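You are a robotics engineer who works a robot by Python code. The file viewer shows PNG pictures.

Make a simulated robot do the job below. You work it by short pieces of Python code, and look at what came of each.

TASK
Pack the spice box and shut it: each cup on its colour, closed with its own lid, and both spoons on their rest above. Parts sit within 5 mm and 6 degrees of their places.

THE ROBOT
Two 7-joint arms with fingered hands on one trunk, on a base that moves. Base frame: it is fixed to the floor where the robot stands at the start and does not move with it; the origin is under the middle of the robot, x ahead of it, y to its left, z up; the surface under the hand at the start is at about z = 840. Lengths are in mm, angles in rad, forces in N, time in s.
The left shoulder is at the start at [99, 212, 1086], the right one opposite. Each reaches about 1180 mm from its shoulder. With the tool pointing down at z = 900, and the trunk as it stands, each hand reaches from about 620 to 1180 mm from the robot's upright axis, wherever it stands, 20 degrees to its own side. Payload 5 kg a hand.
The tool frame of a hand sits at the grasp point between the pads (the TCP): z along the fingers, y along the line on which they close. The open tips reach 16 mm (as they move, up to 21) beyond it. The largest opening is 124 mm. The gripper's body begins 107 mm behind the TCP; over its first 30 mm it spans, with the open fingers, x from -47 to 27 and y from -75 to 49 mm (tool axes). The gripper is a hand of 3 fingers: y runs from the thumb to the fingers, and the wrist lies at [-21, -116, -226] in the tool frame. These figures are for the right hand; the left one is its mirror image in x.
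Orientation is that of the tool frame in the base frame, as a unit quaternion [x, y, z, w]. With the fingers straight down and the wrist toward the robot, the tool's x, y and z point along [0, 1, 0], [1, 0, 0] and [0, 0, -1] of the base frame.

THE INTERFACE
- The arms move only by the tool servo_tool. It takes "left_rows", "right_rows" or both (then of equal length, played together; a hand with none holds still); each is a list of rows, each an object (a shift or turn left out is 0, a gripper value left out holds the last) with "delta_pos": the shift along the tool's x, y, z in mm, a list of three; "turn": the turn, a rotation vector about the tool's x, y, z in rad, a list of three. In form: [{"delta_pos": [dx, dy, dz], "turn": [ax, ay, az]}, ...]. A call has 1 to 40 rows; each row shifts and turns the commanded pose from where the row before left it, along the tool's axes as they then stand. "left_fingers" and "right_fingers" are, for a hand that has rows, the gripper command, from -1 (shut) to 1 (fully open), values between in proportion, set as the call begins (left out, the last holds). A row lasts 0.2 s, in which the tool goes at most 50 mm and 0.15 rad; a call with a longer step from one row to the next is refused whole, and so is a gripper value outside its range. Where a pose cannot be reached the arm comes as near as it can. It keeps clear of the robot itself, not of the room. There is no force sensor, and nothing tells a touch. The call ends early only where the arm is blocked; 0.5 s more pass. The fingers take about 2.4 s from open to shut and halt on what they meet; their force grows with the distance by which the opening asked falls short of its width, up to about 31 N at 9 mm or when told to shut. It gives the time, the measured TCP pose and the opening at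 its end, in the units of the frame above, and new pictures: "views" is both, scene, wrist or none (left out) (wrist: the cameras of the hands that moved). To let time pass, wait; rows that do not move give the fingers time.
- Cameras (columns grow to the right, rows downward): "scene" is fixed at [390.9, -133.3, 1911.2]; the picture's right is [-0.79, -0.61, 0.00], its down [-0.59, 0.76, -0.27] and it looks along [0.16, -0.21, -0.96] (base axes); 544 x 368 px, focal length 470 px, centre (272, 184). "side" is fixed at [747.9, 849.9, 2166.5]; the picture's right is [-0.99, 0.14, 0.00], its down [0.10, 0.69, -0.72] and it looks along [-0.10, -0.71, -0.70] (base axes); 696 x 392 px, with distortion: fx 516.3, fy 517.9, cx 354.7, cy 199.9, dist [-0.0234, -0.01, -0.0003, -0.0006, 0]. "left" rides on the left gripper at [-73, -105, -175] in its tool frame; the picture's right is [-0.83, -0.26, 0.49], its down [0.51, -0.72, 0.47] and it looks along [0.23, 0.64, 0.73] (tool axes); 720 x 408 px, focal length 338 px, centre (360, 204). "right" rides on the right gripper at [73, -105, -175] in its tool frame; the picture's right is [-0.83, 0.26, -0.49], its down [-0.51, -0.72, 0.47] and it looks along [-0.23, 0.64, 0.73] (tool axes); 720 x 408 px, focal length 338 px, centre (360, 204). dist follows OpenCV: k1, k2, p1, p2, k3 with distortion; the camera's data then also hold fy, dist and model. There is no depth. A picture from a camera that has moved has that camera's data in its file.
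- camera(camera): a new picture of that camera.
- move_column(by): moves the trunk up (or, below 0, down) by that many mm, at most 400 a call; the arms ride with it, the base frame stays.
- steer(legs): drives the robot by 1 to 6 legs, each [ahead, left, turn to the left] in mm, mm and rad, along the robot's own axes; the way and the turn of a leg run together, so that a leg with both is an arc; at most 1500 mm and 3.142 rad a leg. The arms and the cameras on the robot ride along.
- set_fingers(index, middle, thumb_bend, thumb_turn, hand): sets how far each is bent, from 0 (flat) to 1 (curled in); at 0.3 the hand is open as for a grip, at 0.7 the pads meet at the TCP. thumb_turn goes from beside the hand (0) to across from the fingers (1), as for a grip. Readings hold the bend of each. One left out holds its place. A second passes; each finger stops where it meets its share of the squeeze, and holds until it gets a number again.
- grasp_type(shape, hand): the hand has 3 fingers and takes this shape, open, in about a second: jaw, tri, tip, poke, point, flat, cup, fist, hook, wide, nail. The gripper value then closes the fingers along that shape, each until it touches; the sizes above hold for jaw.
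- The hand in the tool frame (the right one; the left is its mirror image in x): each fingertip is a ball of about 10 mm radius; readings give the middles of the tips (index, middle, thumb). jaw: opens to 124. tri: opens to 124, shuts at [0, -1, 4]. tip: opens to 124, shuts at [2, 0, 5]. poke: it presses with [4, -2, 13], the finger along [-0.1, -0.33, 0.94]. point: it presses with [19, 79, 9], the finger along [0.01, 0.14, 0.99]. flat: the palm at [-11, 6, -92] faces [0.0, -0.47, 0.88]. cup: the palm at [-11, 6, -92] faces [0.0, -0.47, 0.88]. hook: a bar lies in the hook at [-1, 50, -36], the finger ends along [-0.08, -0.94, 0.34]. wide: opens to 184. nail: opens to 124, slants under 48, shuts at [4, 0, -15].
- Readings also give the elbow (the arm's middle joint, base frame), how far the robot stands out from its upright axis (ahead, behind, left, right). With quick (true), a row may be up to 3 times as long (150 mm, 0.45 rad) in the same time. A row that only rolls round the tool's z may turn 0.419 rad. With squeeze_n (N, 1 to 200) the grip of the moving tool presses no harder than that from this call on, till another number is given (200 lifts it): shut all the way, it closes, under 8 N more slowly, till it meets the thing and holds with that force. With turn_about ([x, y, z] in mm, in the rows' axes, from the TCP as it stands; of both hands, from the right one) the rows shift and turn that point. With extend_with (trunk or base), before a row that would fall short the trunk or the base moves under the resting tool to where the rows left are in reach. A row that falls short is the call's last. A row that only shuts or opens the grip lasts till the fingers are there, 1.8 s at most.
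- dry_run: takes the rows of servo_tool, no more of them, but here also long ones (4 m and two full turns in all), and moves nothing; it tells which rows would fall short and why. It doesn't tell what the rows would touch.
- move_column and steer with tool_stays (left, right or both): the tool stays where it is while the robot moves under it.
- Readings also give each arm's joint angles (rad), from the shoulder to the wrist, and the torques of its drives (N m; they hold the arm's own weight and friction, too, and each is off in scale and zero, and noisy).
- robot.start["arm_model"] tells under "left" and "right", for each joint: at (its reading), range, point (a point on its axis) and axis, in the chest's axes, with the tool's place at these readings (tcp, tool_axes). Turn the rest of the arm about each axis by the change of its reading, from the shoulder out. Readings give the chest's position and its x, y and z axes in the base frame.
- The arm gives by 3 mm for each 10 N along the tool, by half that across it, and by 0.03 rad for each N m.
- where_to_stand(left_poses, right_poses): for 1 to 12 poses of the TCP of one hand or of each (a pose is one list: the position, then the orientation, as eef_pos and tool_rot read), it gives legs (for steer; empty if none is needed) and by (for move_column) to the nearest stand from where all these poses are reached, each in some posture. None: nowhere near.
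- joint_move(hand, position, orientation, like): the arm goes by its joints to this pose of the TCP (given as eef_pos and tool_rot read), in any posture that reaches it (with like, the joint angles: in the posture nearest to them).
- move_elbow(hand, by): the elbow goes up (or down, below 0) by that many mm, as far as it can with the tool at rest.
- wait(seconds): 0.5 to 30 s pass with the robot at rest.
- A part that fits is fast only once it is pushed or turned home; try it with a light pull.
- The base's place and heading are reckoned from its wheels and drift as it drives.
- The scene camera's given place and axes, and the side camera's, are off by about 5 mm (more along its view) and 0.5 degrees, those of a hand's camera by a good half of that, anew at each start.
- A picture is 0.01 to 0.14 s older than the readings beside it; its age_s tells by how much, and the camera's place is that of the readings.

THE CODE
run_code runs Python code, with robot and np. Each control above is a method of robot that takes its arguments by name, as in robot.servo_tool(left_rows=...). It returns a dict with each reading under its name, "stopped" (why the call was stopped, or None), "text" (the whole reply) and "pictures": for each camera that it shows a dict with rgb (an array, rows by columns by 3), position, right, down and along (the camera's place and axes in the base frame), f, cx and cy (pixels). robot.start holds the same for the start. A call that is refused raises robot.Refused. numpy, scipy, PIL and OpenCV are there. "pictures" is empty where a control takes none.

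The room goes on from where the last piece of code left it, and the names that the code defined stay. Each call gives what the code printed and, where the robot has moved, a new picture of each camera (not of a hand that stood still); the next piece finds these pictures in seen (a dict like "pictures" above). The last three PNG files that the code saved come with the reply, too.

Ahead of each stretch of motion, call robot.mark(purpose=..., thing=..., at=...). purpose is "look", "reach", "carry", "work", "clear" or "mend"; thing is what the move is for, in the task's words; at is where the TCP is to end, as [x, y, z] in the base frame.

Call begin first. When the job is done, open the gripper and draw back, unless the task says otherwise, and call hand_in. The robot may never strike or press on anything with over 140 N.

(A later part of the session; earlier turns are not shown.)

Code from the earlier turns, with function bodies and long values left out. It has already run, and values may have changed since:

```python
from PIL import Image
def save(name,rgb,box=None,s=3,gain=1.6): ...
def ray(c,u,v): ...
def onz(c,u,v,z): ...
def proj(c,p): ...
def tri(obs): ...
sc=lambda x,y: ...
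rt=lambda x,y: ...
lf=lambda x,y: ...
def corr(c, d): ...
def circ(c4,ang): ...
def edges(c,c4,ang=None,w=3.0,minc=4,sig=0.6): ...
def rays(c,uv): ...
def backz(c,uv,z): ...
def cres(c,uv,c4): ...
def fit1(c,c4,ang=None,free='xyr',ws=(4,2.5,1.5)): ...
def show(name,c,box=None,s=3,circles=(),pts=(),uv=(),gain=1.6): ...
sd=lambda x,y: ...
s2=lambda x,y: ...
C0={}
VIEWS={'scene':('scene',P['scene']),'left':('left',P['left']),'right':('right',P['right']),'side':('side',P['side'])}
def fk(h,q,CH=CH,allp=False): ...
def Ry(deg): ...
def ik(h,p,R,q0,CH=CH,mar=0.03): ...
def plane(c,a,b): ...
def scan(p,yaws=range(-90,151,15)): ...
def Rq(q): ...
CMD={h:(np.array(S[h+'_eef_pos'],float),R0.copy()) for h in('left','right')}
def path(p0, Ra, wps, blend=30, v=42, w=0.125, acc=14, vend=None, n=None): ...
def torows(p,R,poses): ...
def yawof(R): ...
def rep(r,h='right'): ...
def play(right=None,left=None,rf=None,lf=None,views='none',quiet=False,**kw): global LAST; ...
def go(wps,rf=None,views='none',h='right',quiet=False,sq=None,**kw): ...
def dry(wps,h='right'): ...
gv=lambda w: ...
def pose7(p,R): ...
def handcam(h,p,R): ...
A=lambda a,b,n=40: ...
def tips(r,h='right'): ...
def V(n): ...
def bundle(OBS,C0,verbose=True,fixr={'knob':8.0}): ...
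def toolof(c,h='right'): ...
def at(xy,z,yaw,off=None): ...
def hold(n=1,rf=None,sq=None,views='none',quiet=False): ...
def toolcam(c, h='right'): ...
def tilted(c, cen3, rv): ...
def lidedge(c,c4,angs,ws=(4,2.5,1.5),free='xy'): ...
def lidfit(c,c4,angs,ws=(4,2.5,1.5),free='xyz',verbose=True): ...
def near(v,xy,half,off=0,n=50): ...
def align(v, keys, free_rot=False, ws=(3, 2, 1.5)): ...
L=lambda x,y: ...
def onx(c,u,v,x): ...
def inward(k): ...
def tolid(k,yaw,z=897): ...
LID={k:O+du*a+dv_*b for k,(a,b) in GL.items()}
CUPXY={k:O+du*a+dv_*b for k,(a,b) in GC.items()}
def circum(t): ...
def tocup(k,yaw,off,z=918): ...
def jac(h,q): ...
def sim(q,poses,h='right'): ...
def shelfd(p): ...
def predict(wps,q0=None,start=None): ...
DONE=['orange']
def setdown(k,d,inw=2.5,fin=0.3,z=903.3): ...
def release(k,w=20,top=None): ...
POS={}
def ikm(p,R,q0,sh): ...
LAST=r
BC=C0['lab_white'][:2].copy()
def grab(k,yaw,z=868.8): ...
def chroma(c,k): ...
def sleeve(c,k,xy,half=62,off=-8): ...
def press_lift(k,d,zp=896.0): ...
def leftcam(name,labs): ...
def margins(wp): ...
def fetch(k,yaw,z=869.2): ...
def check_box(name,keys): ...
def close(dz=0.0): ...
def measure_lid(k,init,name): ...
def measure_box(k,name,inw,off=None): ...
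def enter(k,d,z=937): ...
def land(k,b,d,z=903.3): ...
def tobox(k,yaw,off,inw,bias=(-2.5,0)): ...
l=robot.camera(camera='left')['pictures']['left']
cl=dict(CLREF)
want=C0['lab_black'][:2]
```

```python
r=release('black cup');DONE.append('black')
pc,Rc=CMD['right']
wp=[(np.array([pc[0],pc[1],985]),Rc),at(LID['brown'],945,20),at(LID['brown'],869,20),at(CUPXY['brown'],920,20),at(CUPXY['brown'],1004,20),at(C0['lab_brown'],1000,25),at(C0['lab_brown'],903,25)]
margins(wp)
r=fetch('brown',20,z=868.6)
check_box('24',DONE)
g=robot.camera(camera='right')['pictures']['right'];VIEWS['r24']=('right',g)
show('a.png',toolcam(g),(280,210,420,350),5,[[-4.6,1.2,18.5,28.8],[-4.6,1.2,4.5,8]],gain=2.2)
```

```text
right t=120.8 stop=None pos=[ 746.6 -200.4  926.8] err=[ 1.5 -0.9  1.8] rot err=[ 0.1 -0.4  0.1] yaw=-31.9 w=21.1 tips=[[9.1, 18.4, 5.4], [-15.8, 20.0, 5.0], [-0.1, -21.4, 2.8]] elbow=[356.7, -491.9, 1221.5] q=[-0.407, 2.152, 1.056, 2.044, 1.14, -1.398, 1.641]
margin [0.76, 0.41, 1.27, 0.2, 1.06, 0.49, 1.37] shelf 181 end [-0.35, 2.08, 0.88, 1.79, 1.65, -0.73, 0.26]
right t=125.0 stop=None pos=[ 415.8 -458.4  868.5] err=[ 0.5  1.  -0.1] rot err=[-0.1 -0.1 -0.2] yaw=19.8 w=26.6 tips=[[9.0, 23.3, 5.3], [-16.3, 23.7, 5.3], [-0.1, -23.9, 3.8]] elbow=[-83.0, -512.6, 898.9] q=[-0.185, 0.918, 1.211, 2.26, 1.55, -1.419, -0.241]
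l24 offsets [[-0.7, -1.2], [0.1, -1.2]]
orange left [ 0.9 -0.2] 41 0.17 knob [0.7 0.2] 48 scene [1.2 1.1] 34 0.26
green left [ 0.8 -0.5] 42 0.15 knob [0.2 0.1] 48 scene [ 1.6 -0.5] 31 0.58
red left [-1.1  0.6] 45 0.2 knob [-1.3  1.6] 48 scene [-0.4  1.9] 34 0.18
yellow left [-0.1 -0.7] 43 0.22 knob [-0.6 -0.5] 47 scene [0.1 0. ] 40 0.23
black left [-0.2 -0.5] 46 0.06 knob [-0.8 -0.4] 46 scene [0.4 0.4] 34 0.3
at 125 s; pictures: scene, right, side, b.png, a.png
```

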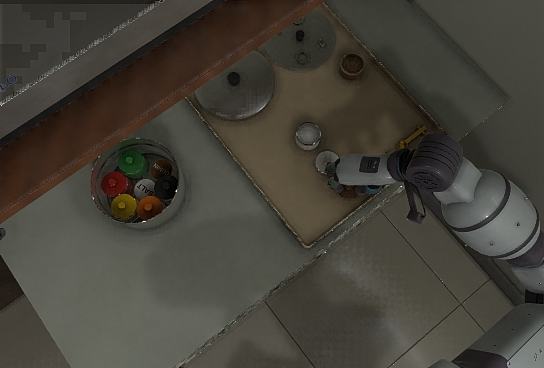

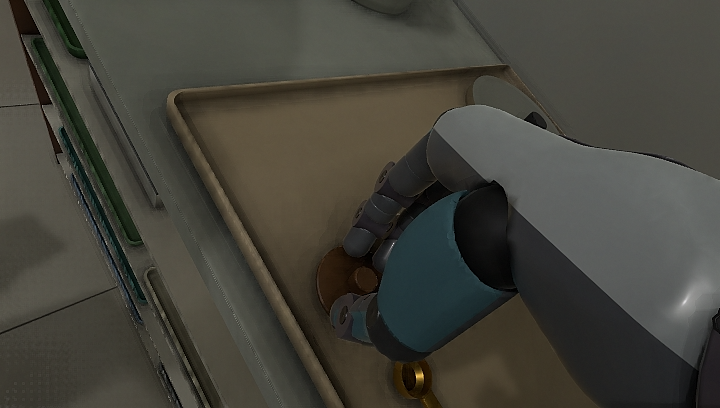

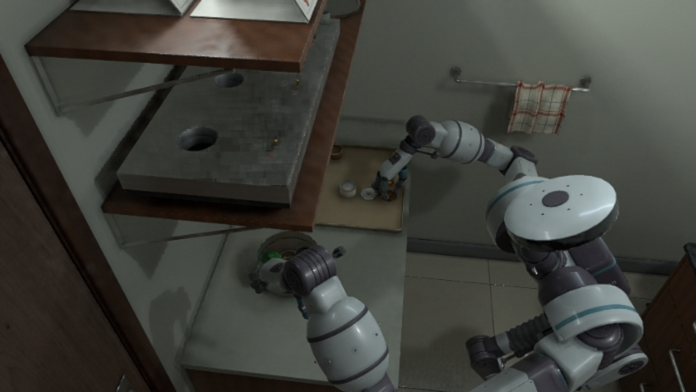

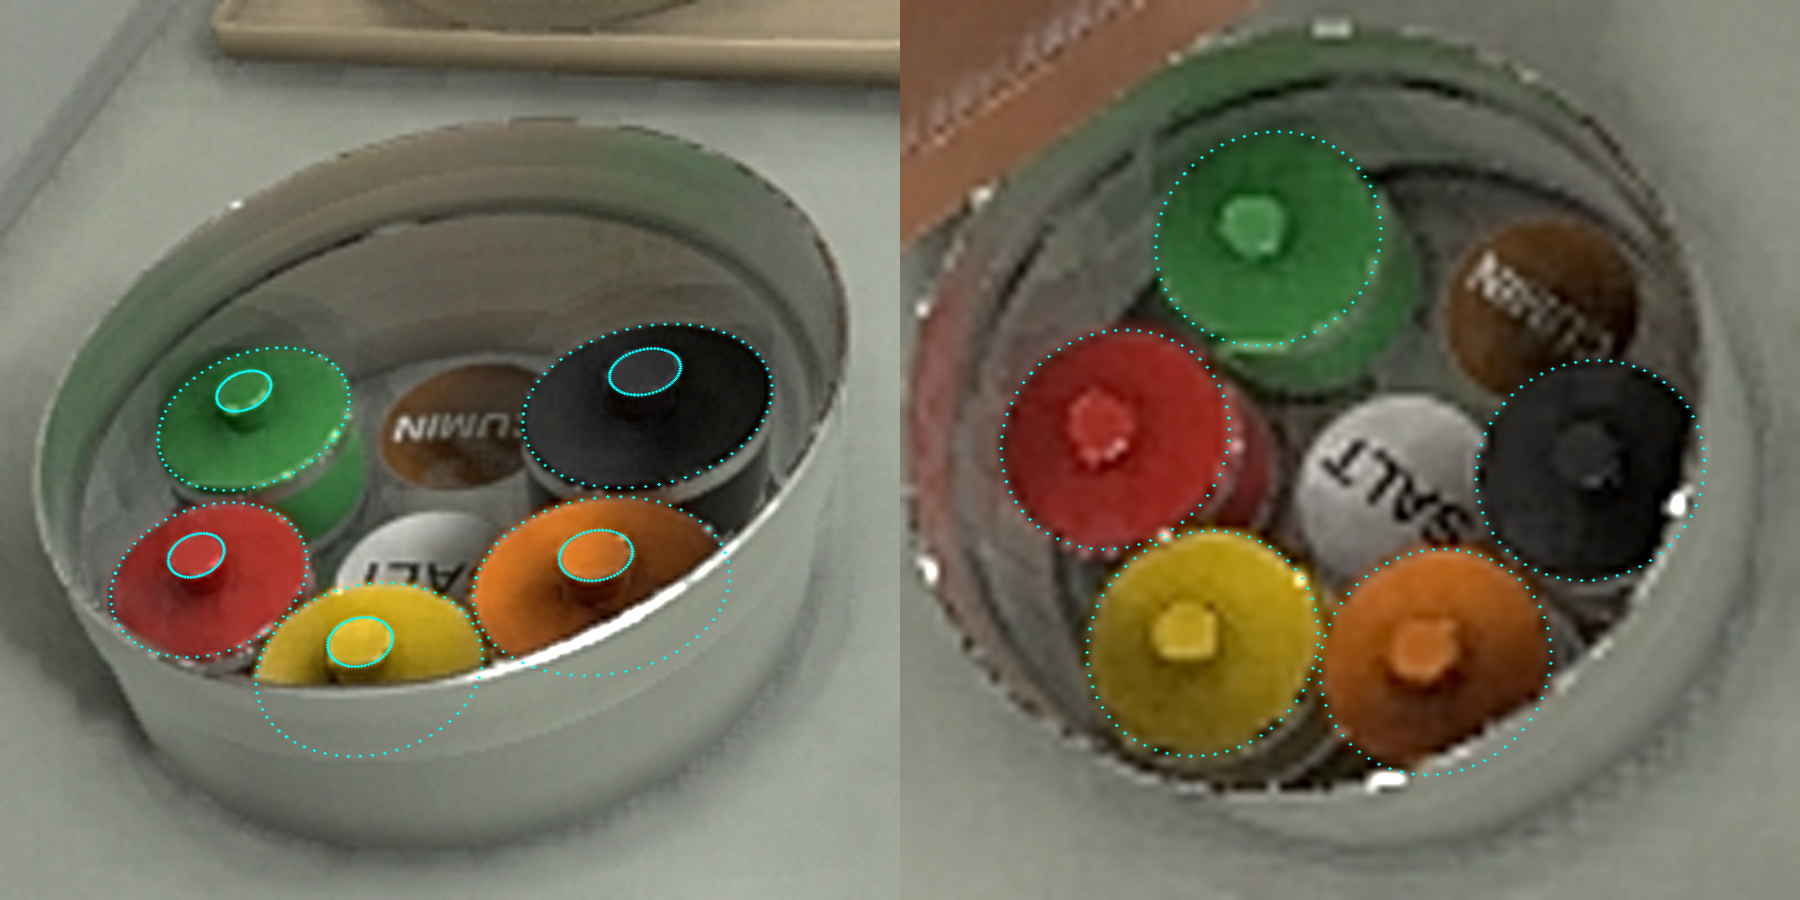

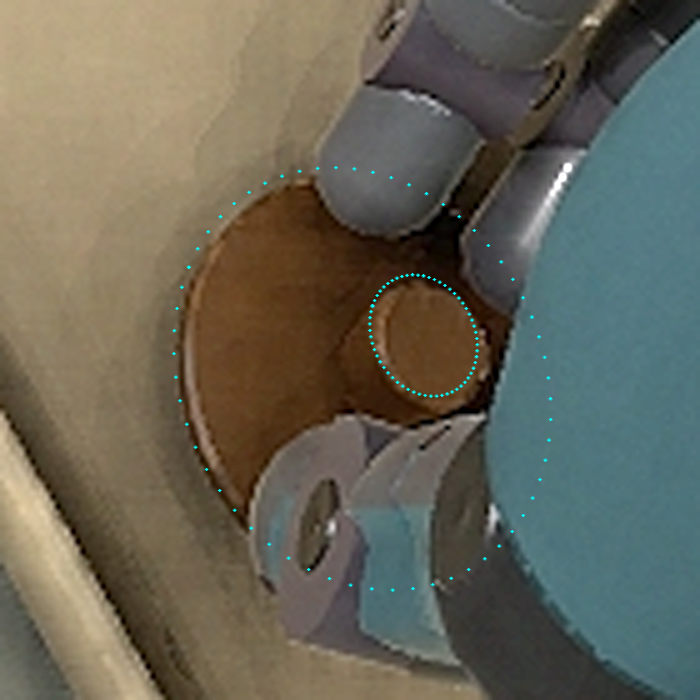

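```python
off=close()
assert 15.3<off[2]<18
r=tocup('brown',20,off+[-0.7,-.5,0])
d=measure_lid('brown',off,'r25')
```

```text
right t=126.4 stop=None pos=[ 415.9 -458.3  868.3] err=[ 0.6  1.1 -0.3] rot err=[-0.1 -0.1 -0.2] yaw=19.8 w=8.9 tips=[[8.9, 11.8, 5.0], [-16.1, 17.1, 4.3], [0.1, -12.3, 3.2]] elbow=[-83.0, -512.6, 898.9] q=[-0.185, 0.918, 1.21, 2.26, 1.55, -1.419, -0.241]
tips [-5.9  3.6 17. ]
right t=129.4 stop=None pos=[ 580.7 -709.1  917.5] err=[-0.5  1.8 -0.5] rot err=[ 0.1 -0.1 -0.2] yaw=19.8 w=6.9 tips=[[8.5, 8.7, 4.4], [-15.7, 17.3, 5.5], [0.1, -10.9, 3.0]] elbow=[85.8, -588.4, 1041.9] q=[-0.072, 1.417, 0.986, 1.358, 1.803, -1.312, -0.696]
level fit [-6.2  1.7 17.9 28.8] 72 0.21 | tilt fit [-6.5  2.2 18.4] [-2.2  0.4] sd [0.1 0.2 0.5 0.5 0.7]
sleeve brown 877.7 [-2.4  0.5] 44 0.14
sleeve brown 851.8 [-2.3  0.7] 50 0.15
tool [-2.4  1.4  0.1] lid world [ 582.5 -714.7  900.2] d [ 1.5 -0.8] tips [-6.9  3.7 16.2]
at 129 s; pictures: scene, right, side, a.png
```

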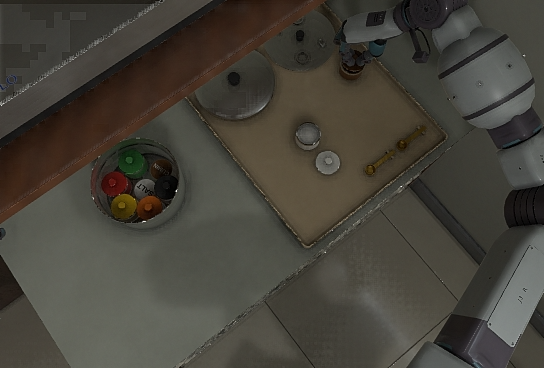

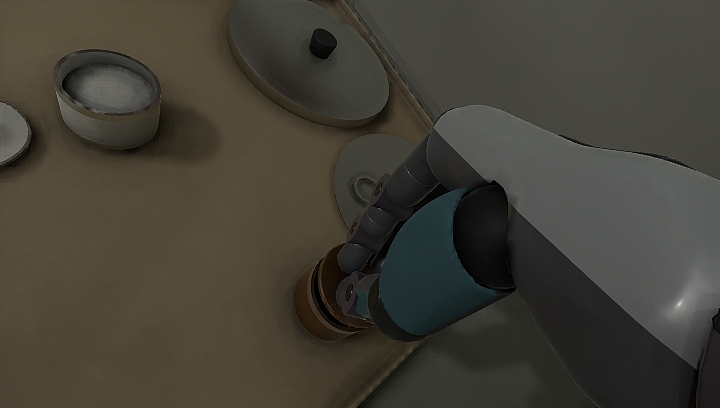

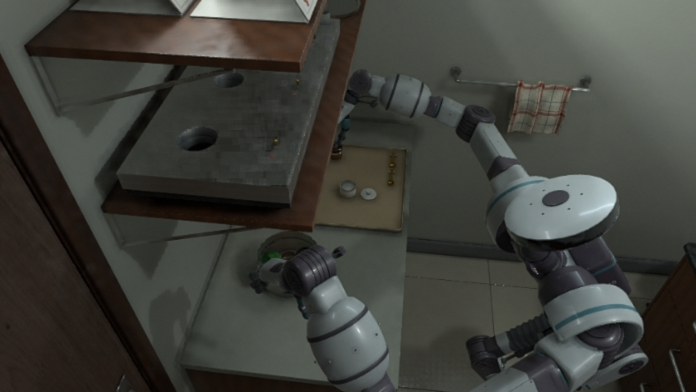

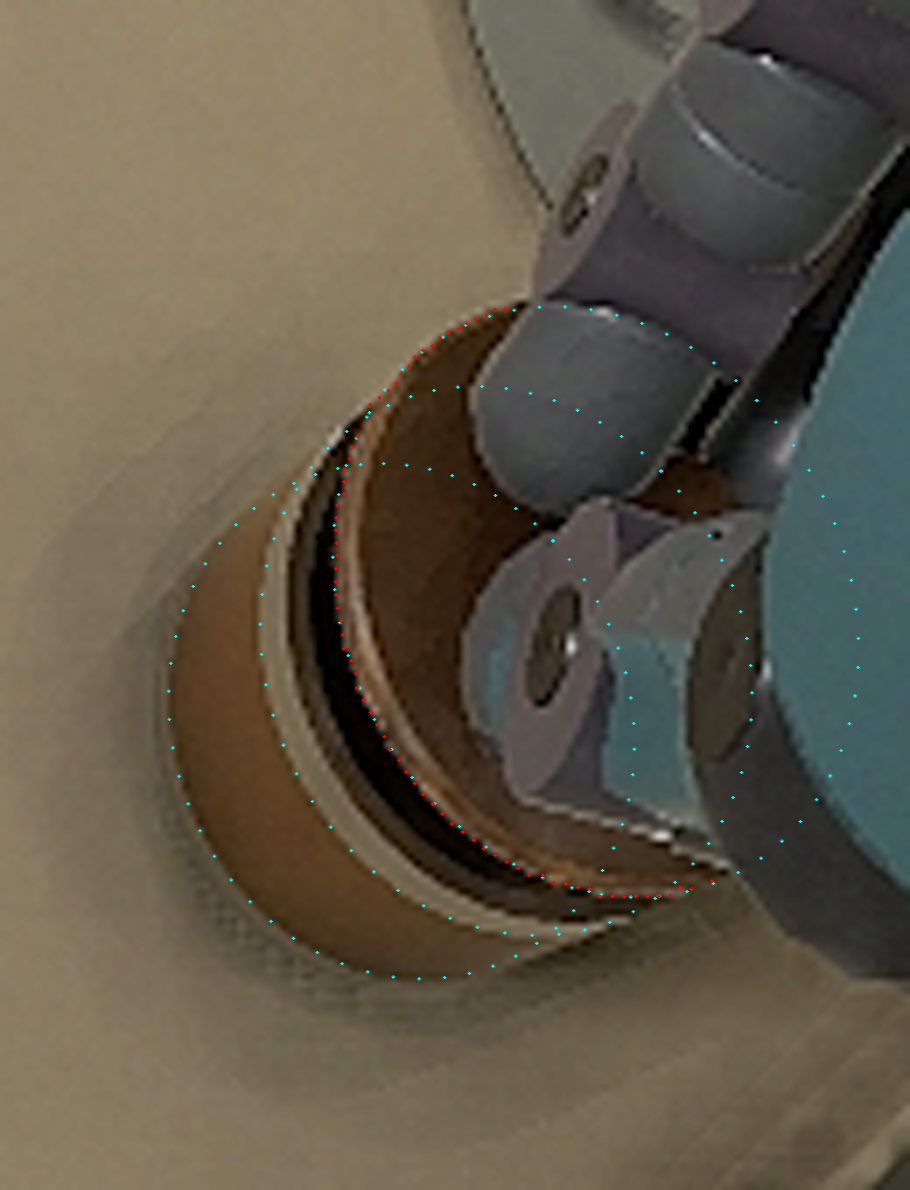

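```python
res=press_lift('brown',[1.2,-0.8],zp=896.3)
```

```text
right t=131.0 stop=None pos=[ 582.2 -711.1  903.6] err=[-0.2  0.6  7.3] rot err=[-0.3 -0.4 -0. ] yaw=20.0 w=7.0 tips=[[9.2, 10.1, 4.4], [-15.7, 15.8, 5.7], [1.3, -11.4, 2.8]] elbow=[83.0, -590.5, 1045.2] q=[-0.12, 1.415, 0.993, 1.354, 1.822, -1.272, -0.717]
pressed at 902.9643789684967
right t=132.2 stop=None pos=[ 580.7 -711.2  916.8] err=[-1.7  0.5  0.8] rot err=[ 0.   0.  -0.2] yaw=19.8 w=6.3 tips=[[9.2, 10.1, 4.4], [-15.7, 15.8, 5.7], [-0.3, -11.2, 2.4]] elbow=[86.1, -588.6, 1046.9] q=[-0.105, 1.421, 1.009, 1.354, 1.812, -1.302, -0.702]
tips [-5.3  3.8 15.8]
26 [-4.5  2.7 26.  28.5] 28 0.53
52 [-5.5  4.3 52.  28.5] 22 0.29
at 132 s; pictures: scene, side, a.png
```

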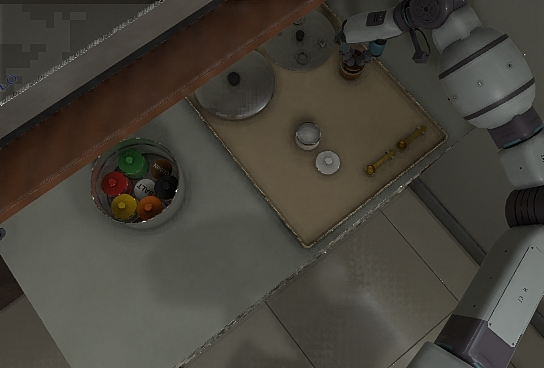

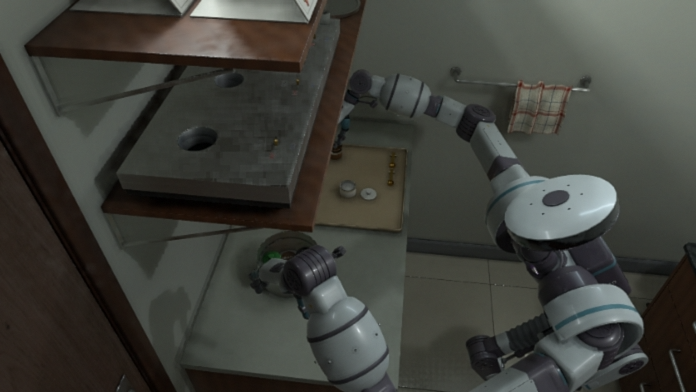

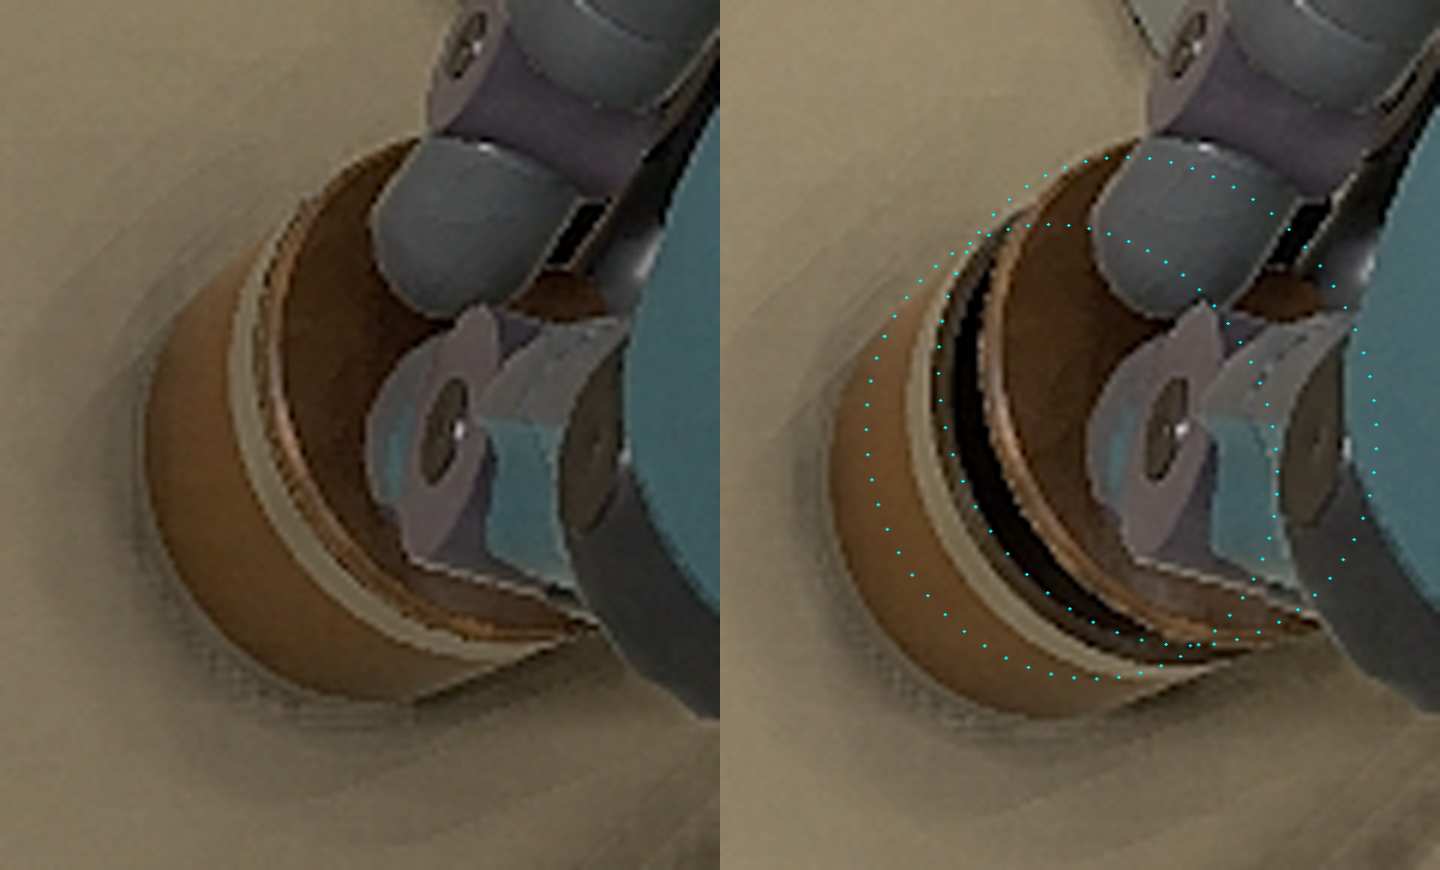

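```python
d=measure_lid('brown',circum(LAST['right_fingertips']),'r26')
g=VIEWS['r26'][1]
for cc,nme in((toolcam(g),'rgb'),):
    for an in(A(-135,55,80),A(-110,40,80)):
        q,e,m=fit1(cc,[-6.3,2,18.5,28.8],an,free='xyz',ws=(2,1.5));print(q,len(e),m)
        q,e,m=fit1(cc,[-6.3,2,19.5,28.8],an,free='xy',ws=(2,1.5));print(q,len(e),m)
show('b.png',toolcam(g),(300,235,390,345),10,gain=2.4)
```

```text
level fit [-6.7  2.1 18.4 28.8] 70 0.21 | tilt fit [-6.9  2.5 18.7] [-2.   0.4] sd [0.1 0.1 0.5 0.5 0.6]
sleeve brown 877.7 [-1.1 -1. ] 47 0.14
sleeve brown 851.8 [-1.  -0.9] 50 0.15
tool [-1.5 -0.3  0.3] lid world [ 585.2 -717.5  897.8] d [0.1 0.5] tips [-5.3  3.8 15.8]
[-6.6  2.  18.2 28.8] 71 0.2007717375369514
[-7.   2.5 19.5 28.8] 69 0.2275386031108341
[-6.6  1.8 17.8 28.8] 72 0.21006325300286516
[-7.   2.5 19.5 28.8] 74 0.20922106760868295
at 132 s; pictures: a.png, b.png
```

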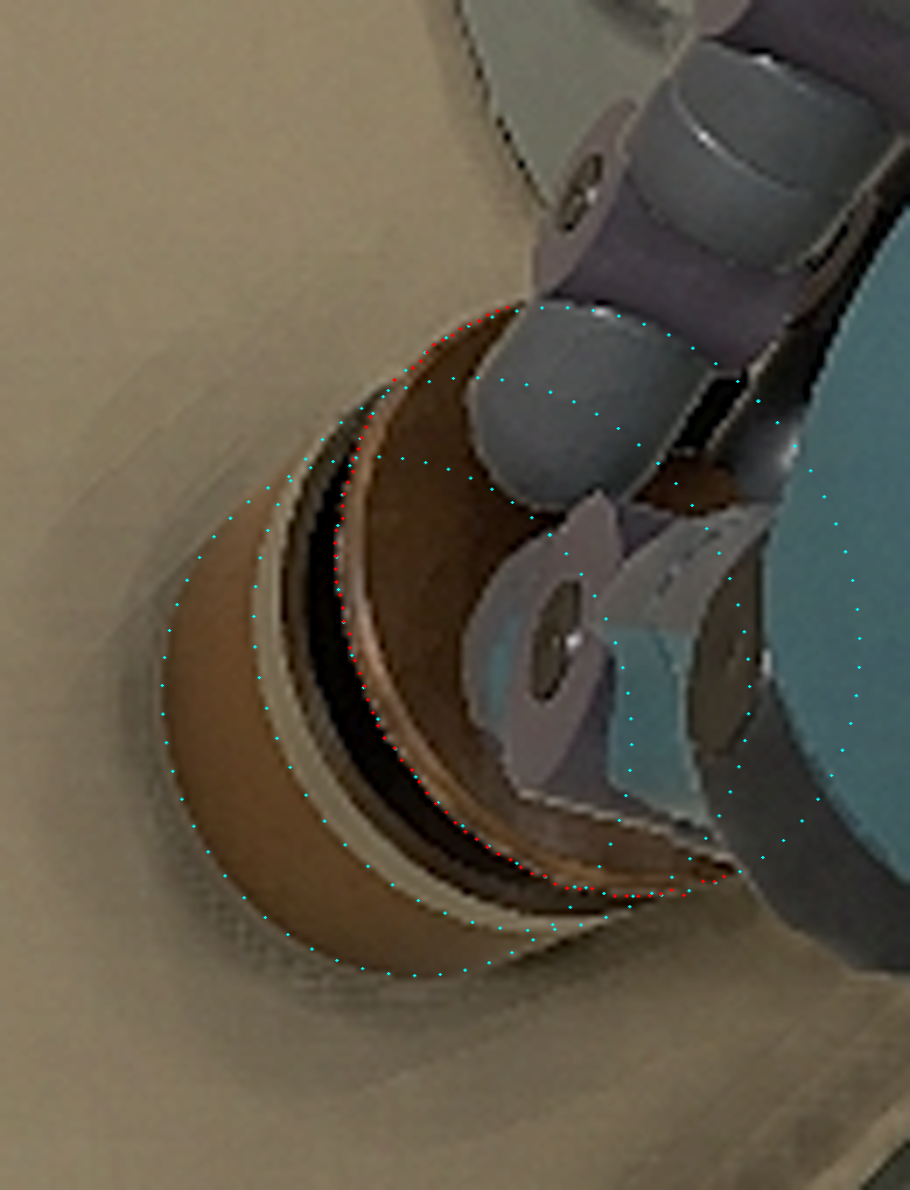

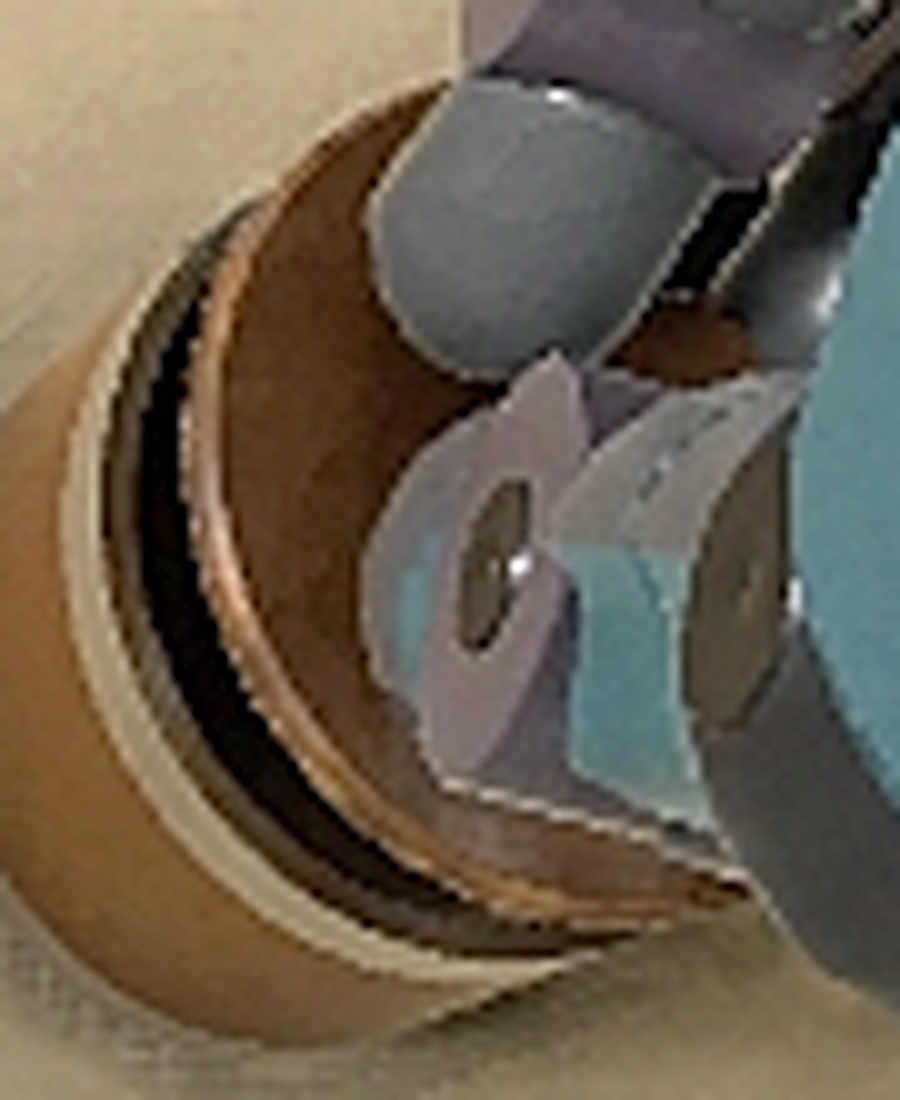

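```python
def press_lift(k,d,zp=896.0,purpose='work'):
    pc,Rc=CMD['right'];x,y=pc[0]+d[0],pc[1]+d[1]
    robot.mark(purpose=purpose,thing=k+' lid',at=[x,y,zp])
    zs=[z for z in(915,911,908,905,902,899,896) if zp+1<z<pc[2]-1.5]+[zp,zp]
    r=play(right=[(np.array([x,y,z]),Rc) for z in zs],views='wrist');ga=r['pictures']['right']
    print('pressed at',toolof(ga)[0][2])
    robot.mark(purpose='carry',thing=k+' cup',at=[x,y,916])
    r=play(right=[(np.array([x,y,z]),Rc) for z in(899,904,909,916)])
    gb=robot.camera(camera='right')['pictures']['right']
    tc=toolcam(gb);o=circum(r['right_fingertips']);print('tips',o)
    res=[]
    for z in(26,52):
        q,e,m=fit1(chroma(tc,k),[o[0]-1,o[1]-1.3,z,28.5],near(tc,o,60,off=8),free='xy',ws=(3,2,1.5));print(z,q,len(e),round(m,2));res.append(q)
    Image.fromarray(np.hstack([show(None,ga,(275,220,395,365),6),show(None,tc,(275,220,395,365),6,res)])).save('a.png')
    return res
res=press_lift('brown',[-0.3,0.85],zp=893.8,purpose='mend')
```

```text
right t=134.0 stop=None pos=[ 581.6 -709.6  903.5] err=[-0.5  1.3  9.7] rot err=[-0.2 -0.3 -0.2] yaw=19.8 w=6.4 tips=[[8.7, 8.7, 4.5], [-16.3, 16.4, 4.5], [-0.3, -11.2, 2.4]] elbow=[83.4, -589.5, 1041.5] q=[-0.108, 1.415, 0.981, 1.361, 1.815, -1.274, -0.71]
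pressed at 903.3780608148645
right t=135.2 stop=None pos=[ 580.7 -710.   916.4] err=[-1.4  0.9  0.4] rot err=[ 0.  -0.2 -0.2] yaw=19.8 w=5.6 tips=[[7.9, 9.3, 3.9], [-16.3, 16.4, 4.5], [-0.3, -11.2, 2.4]] elbow=[85.2, -589.7, 1043.5] q=[-0.091, 1.419, 0.998, 1.36, 1.808, -1.304, -0.698]
tips [-7.   3.4 16. ]
26 [-7.3  2.1 26.  28.5] 46 0.11
52 [-7.3  2.8 52.  28.5] 50 0.1
at 135 s; pictures: scene, side, a.png
```

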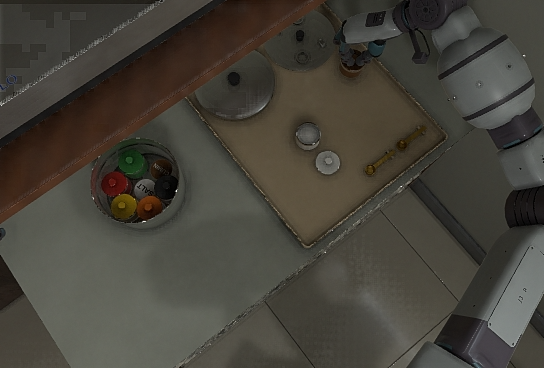

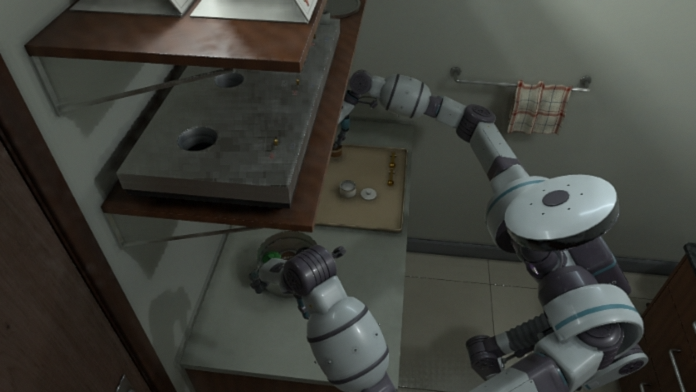

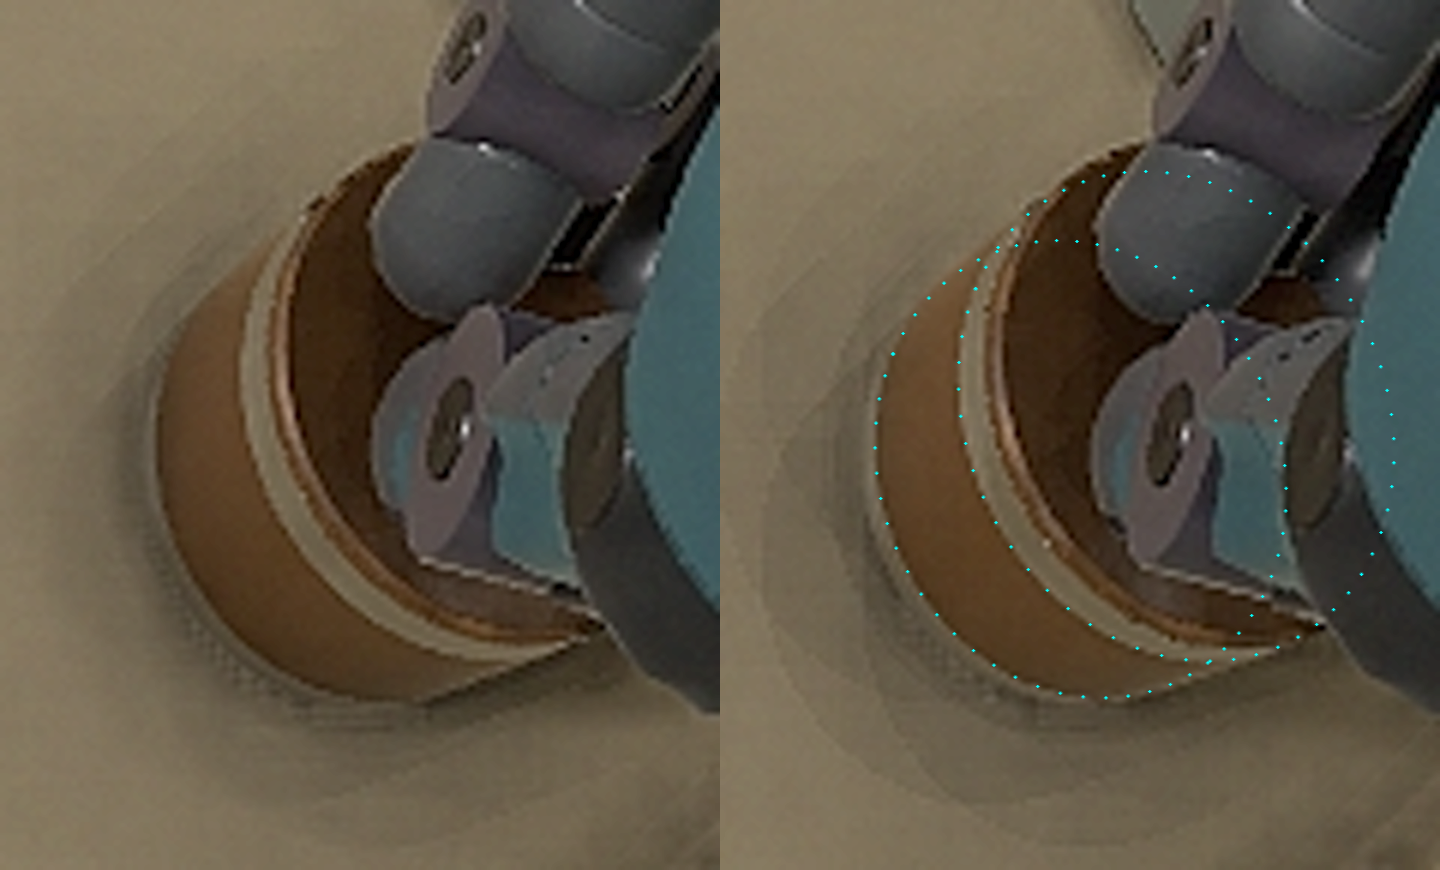

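```python
r=tobox('brown',25,np.array([-6.8,3.5]),0.5,bias=(-2.8,0.3))
measure_box('brown','27',0.5)
```

```text
right t=139.8 stop=None pos=[ 789.  -226.4 1001.6] err=[-0.2  0.8  1.6] rot err=[ 0.2  0.  -0.1] yaw=24.9 w=6.3 tips=[[7.9, 9.3, 3.9], [-14.8, 16.7, 4.9], [-0.3, -11.2, 2.4]] elbow=[309.8, -518.8, 1230.1] q=[-0.283, 2.063, 1.005, 1.775, 1.733, -0.909, 0.222]
knob orange [ 0.8 -0.1] 47; knob green [ 0.5 -0.2] 43; knob red [-1.4  1.5] 43; 
left cam: cup-want 26 [-0.5 -0.8] 50 0.2
left cam: cup-want 52 [-0.7 -1.4] 50 0.05
in hand 26 [-7.3  2.3] 46 0.13
in hand 52 [-6.5  2.7] 39 0.28
r27 offsets [[-2.2, -0.5], [-2.3, 0.0]]
right cam: cup-want [-2.2  0.6] tool-cmd [-0.7  0.6  1.5] tips [-6.6  3.2 15.8]
at 140 s; pictures: scene, right, side, a.png
```

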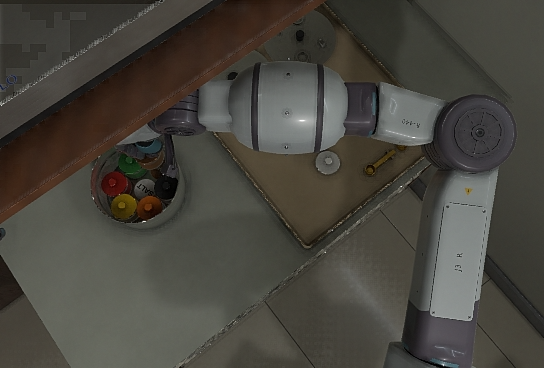

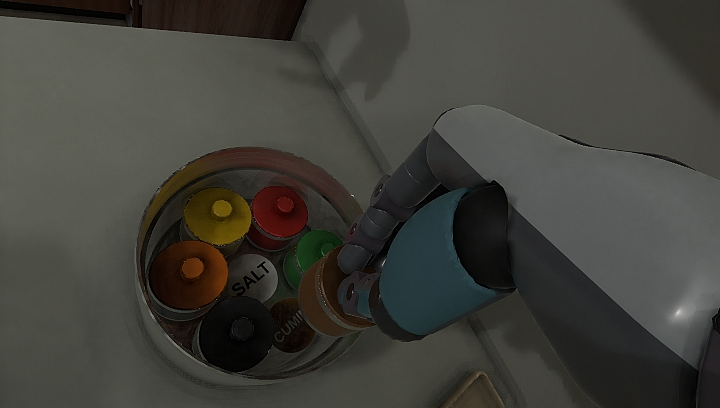

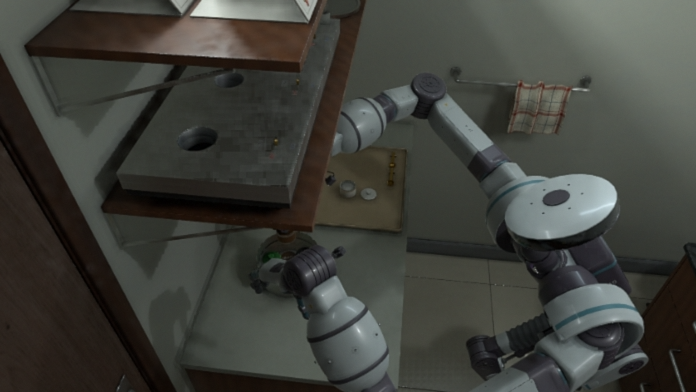

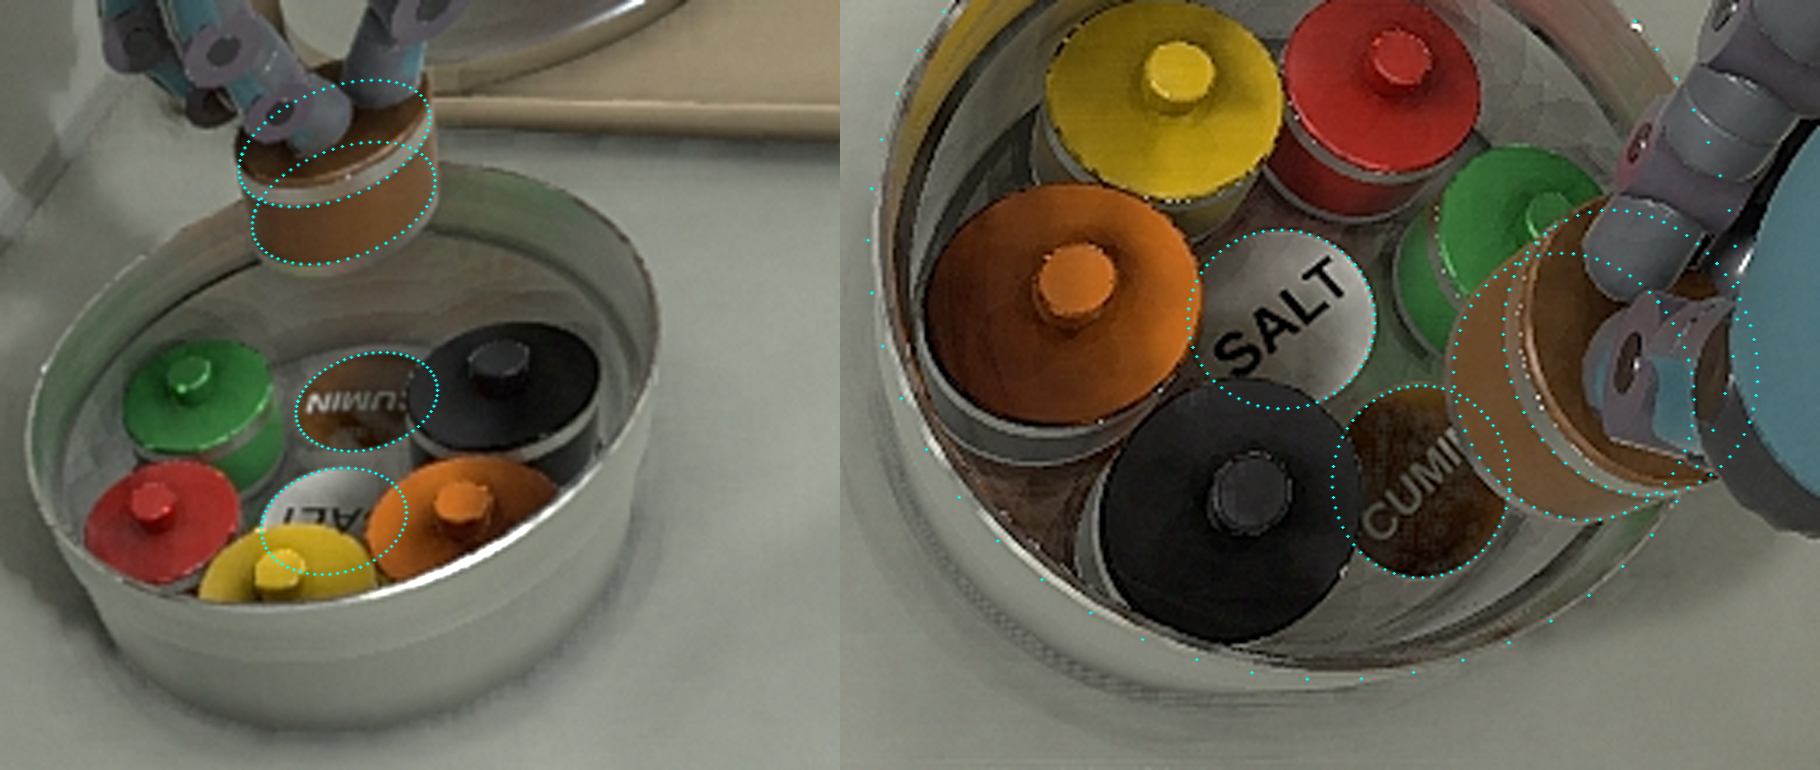

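```python
b=enter('brown',[1.1,-0.2])
l=robot.camera(camera='left')['pictures']['left'];cl=dict(CLREF);cl['rgb']=l['rgb']
want=C0['lab_brown'][:2]
for z in(26,52):
    q,e,m=fit1(chroma(cl,'brown'),[*want,937.8-z,28.5],near(cl,want,55),free='xy',ws=(3,2,1.5));print(q[:2]-want,len(e),m)
show('a.png',cl,(440,20,660,220),5,[[*want,937.8-26,28.5]])
```

```text
right t=141.6 stop=None pos=[ 789.7 -227.2  938.4] err=[-0.6  0.2  1.4] rot err=[ 0.1 -0.1 -0.1] yaw=24.9 w=6.4 tips=[[9.1, 8.5, 4.1], [-15.8, 16.8, 4.9], [-0.3, -11.2, 2.4]] elbow=[313.5, -521.2, 1215.5] q=[-0.342, 2.056, 0.951, 1.803, 1.662, -0.806, 0.255]
[0.8 1.4] 50 0.19640162989612814
[0.2 0. ] 50 0.05585407302796149
at 142 s; pictures: scene, right, side, a.png
```

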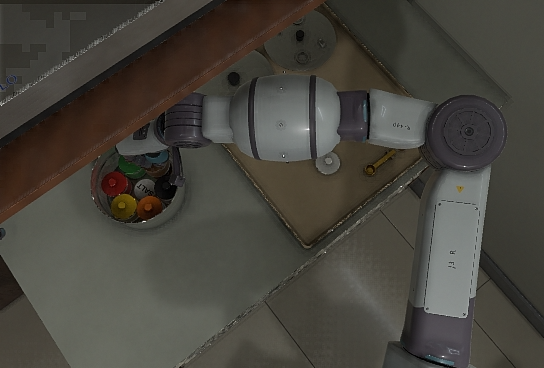

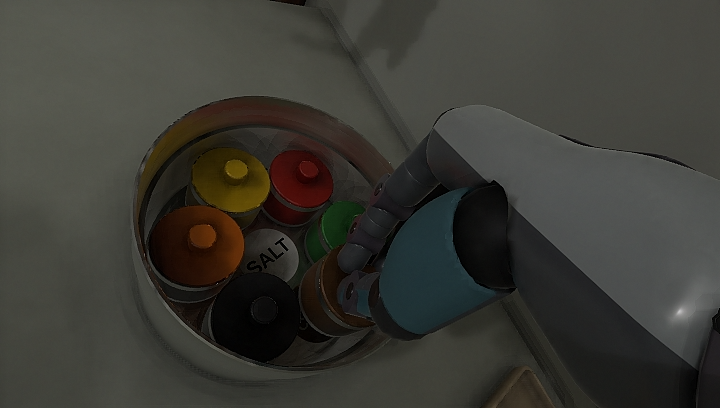

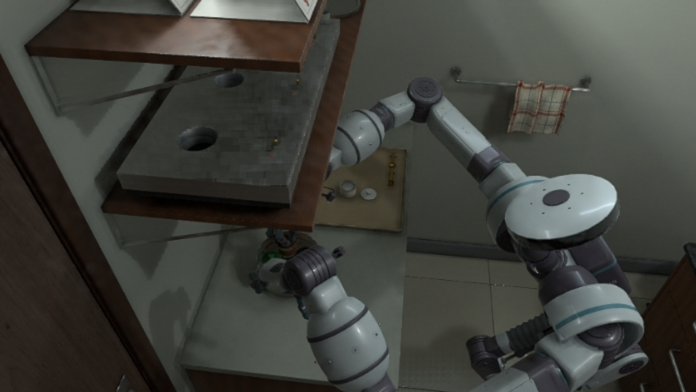

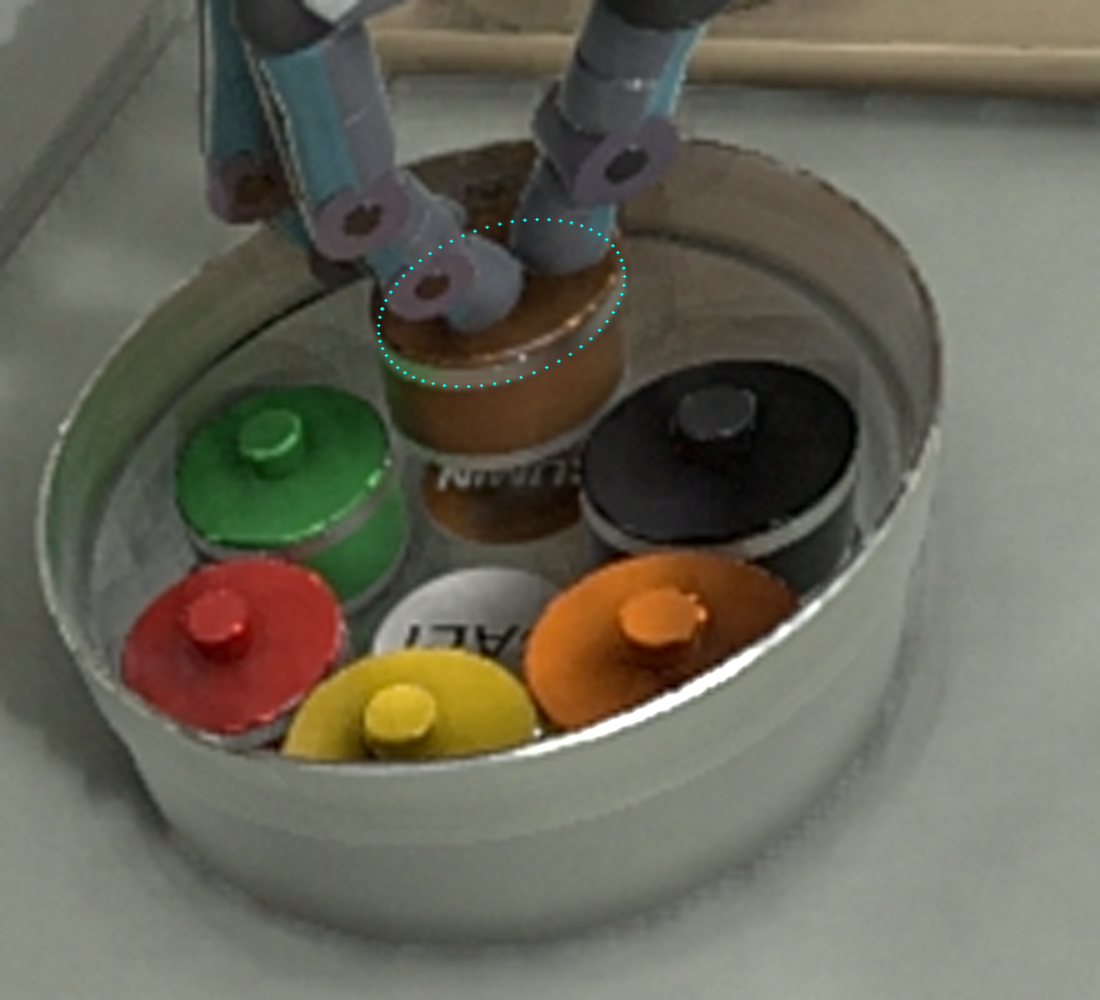

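```python
r=land('brown',b,[-0.3,-0.8],z=903.0)
assert r['right_eef_pos'][2]<907.5
r=release('brown cup');DONE.append('brown')
r=fetch('white',55,z=868.6)
def check_box(name,keys):
    l=robot.camera(camera='left')['pictures']['left'];cl=dict(CLREF);cl['rgb']=l['rgb']
    s=robot.camera(camera='scene')['pictures']['scene'];VIEWS['s'+name]=('scene',s)
    cs=V('s'+name);cs['position']=cs['position']-[0.2,-0.1,0];cc=[];cs_=[]
    for k in keys:
        x=C0['lab_'+k][:2];x0=x+POS.get(k,0)
        q,e,m=fit1(cl,[*x0,885.8,28.7],near(cl,x,100,off=180),free='xy',ws=(3,2,1.5))
        q1,e1,m1=fit1(cl,[*q[:2],899,8],free='xy',ws=(2,1.5))
        q2,e2,m2=fit1(cs,[*x0,885,28.7],free='xy',ws=(2,1.5))
        print(k,'left',q[:2]-x,len(e),round(m,2),'knob',q1[:2]-x,len(e1),'scene',q2[:2]-x,len(e2),round(m2,2));cc+=[q,q1];cs_.append(q2)
    Image.fromarray(np.hstack([show(None,cl,(440,20,640,220),4.5,cc),show(None,cs,(90,135,190,235),9,cs_)])).save('b.png')
check_box('28',DONE)
g=robot.camera(camera='right')['pictures']['right'];VIEWS['r28']=('right',g)
show('a.png',toolcam(g),(280,210,420,350),5,[[-4.6,1.2,18.5,28.8],[-4.6,1.2,4.5,8]],gain=1.8)
```

```text
right t=143.1 stop=None pos=[ 790.6 -229.1  903.2] err=[ 0.6 -0.9  0.2] rot err=[ 0.2  0.  -0.1] yaw=24.9 w=6.4 tips=[[9.1, 8.5, 4.1], [-15.8, 16.8, 4.9], [-0.3, -11.2, 2.4]] elbow=[318.0, -522.9, 1201.5] q=[-0.398, 2.049, 0.949, 1.81, 1.613, -0.763, 0.274]
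right t=145.5 stop=None pos=[ 791.1 -229.1  926.3] err=[ 1.1 -0.9  1.3] rot err=[ 0.1 -0.1 -0.1] yaw=24.9 w=20.7 tips=[[8.9, 20.5, 4.5], [-15.3, 19.4, 4.5], [0.1, -19.9, 3.3]] elbow=[315.8, -520.5, 1205.8] q=[-0.368, 2.049, 0.958, 1.805, 1.642, -0.794, 0.258]
right t=149.6 stop=None pos=[ 486.6 -481.   868.8] err=[-0.4  0.4  0.2] rot err=[ 0.1 -0.1 -0.5] yaw=54.5 w=24.5 tips=[[8.9, 23.5, 5.0], [-15.3, 22.7, 4.7], [-0.4, -24.7, 3.8]] elbow=[8.2, -572.0, 976.7] q=[-0.185, 1.208, 1.061, 1.929, 1.911, -1.435, -0.874]
orange left [ 1.  -0.3] 40 0.13 knob [1.  0.3] 39 scene [1.2 1. ] 33 0.2
green left [ 1.2 -0.3] 44 0.12 knob [ 0.6 -0.5] 41 scene [ 1.8 -0.6] 30 0.47
red left [-1.   0.8] 47 0.23 knob [-1.2  1.5] 43 scene [-0.3  1.9] 34 0.16
yellow left [-0.3 -0.6] 42 0.22 knob [-0.5 -0.3] 47 scene [0.2 0. ] 41 0.26
black left [-0.1 -0.3] 46 0.1 knob [-0.6  0. ] 41 scene [0.7 0.2] 32 0.24
brown left [ 1.1 -0.6] 25 0.18 knob [-0.2 -1.2] 48 scene [ 0.4 -1. ] 30 0.3
at 150 s; pictures: scene, right, side, b.png, a.png
```

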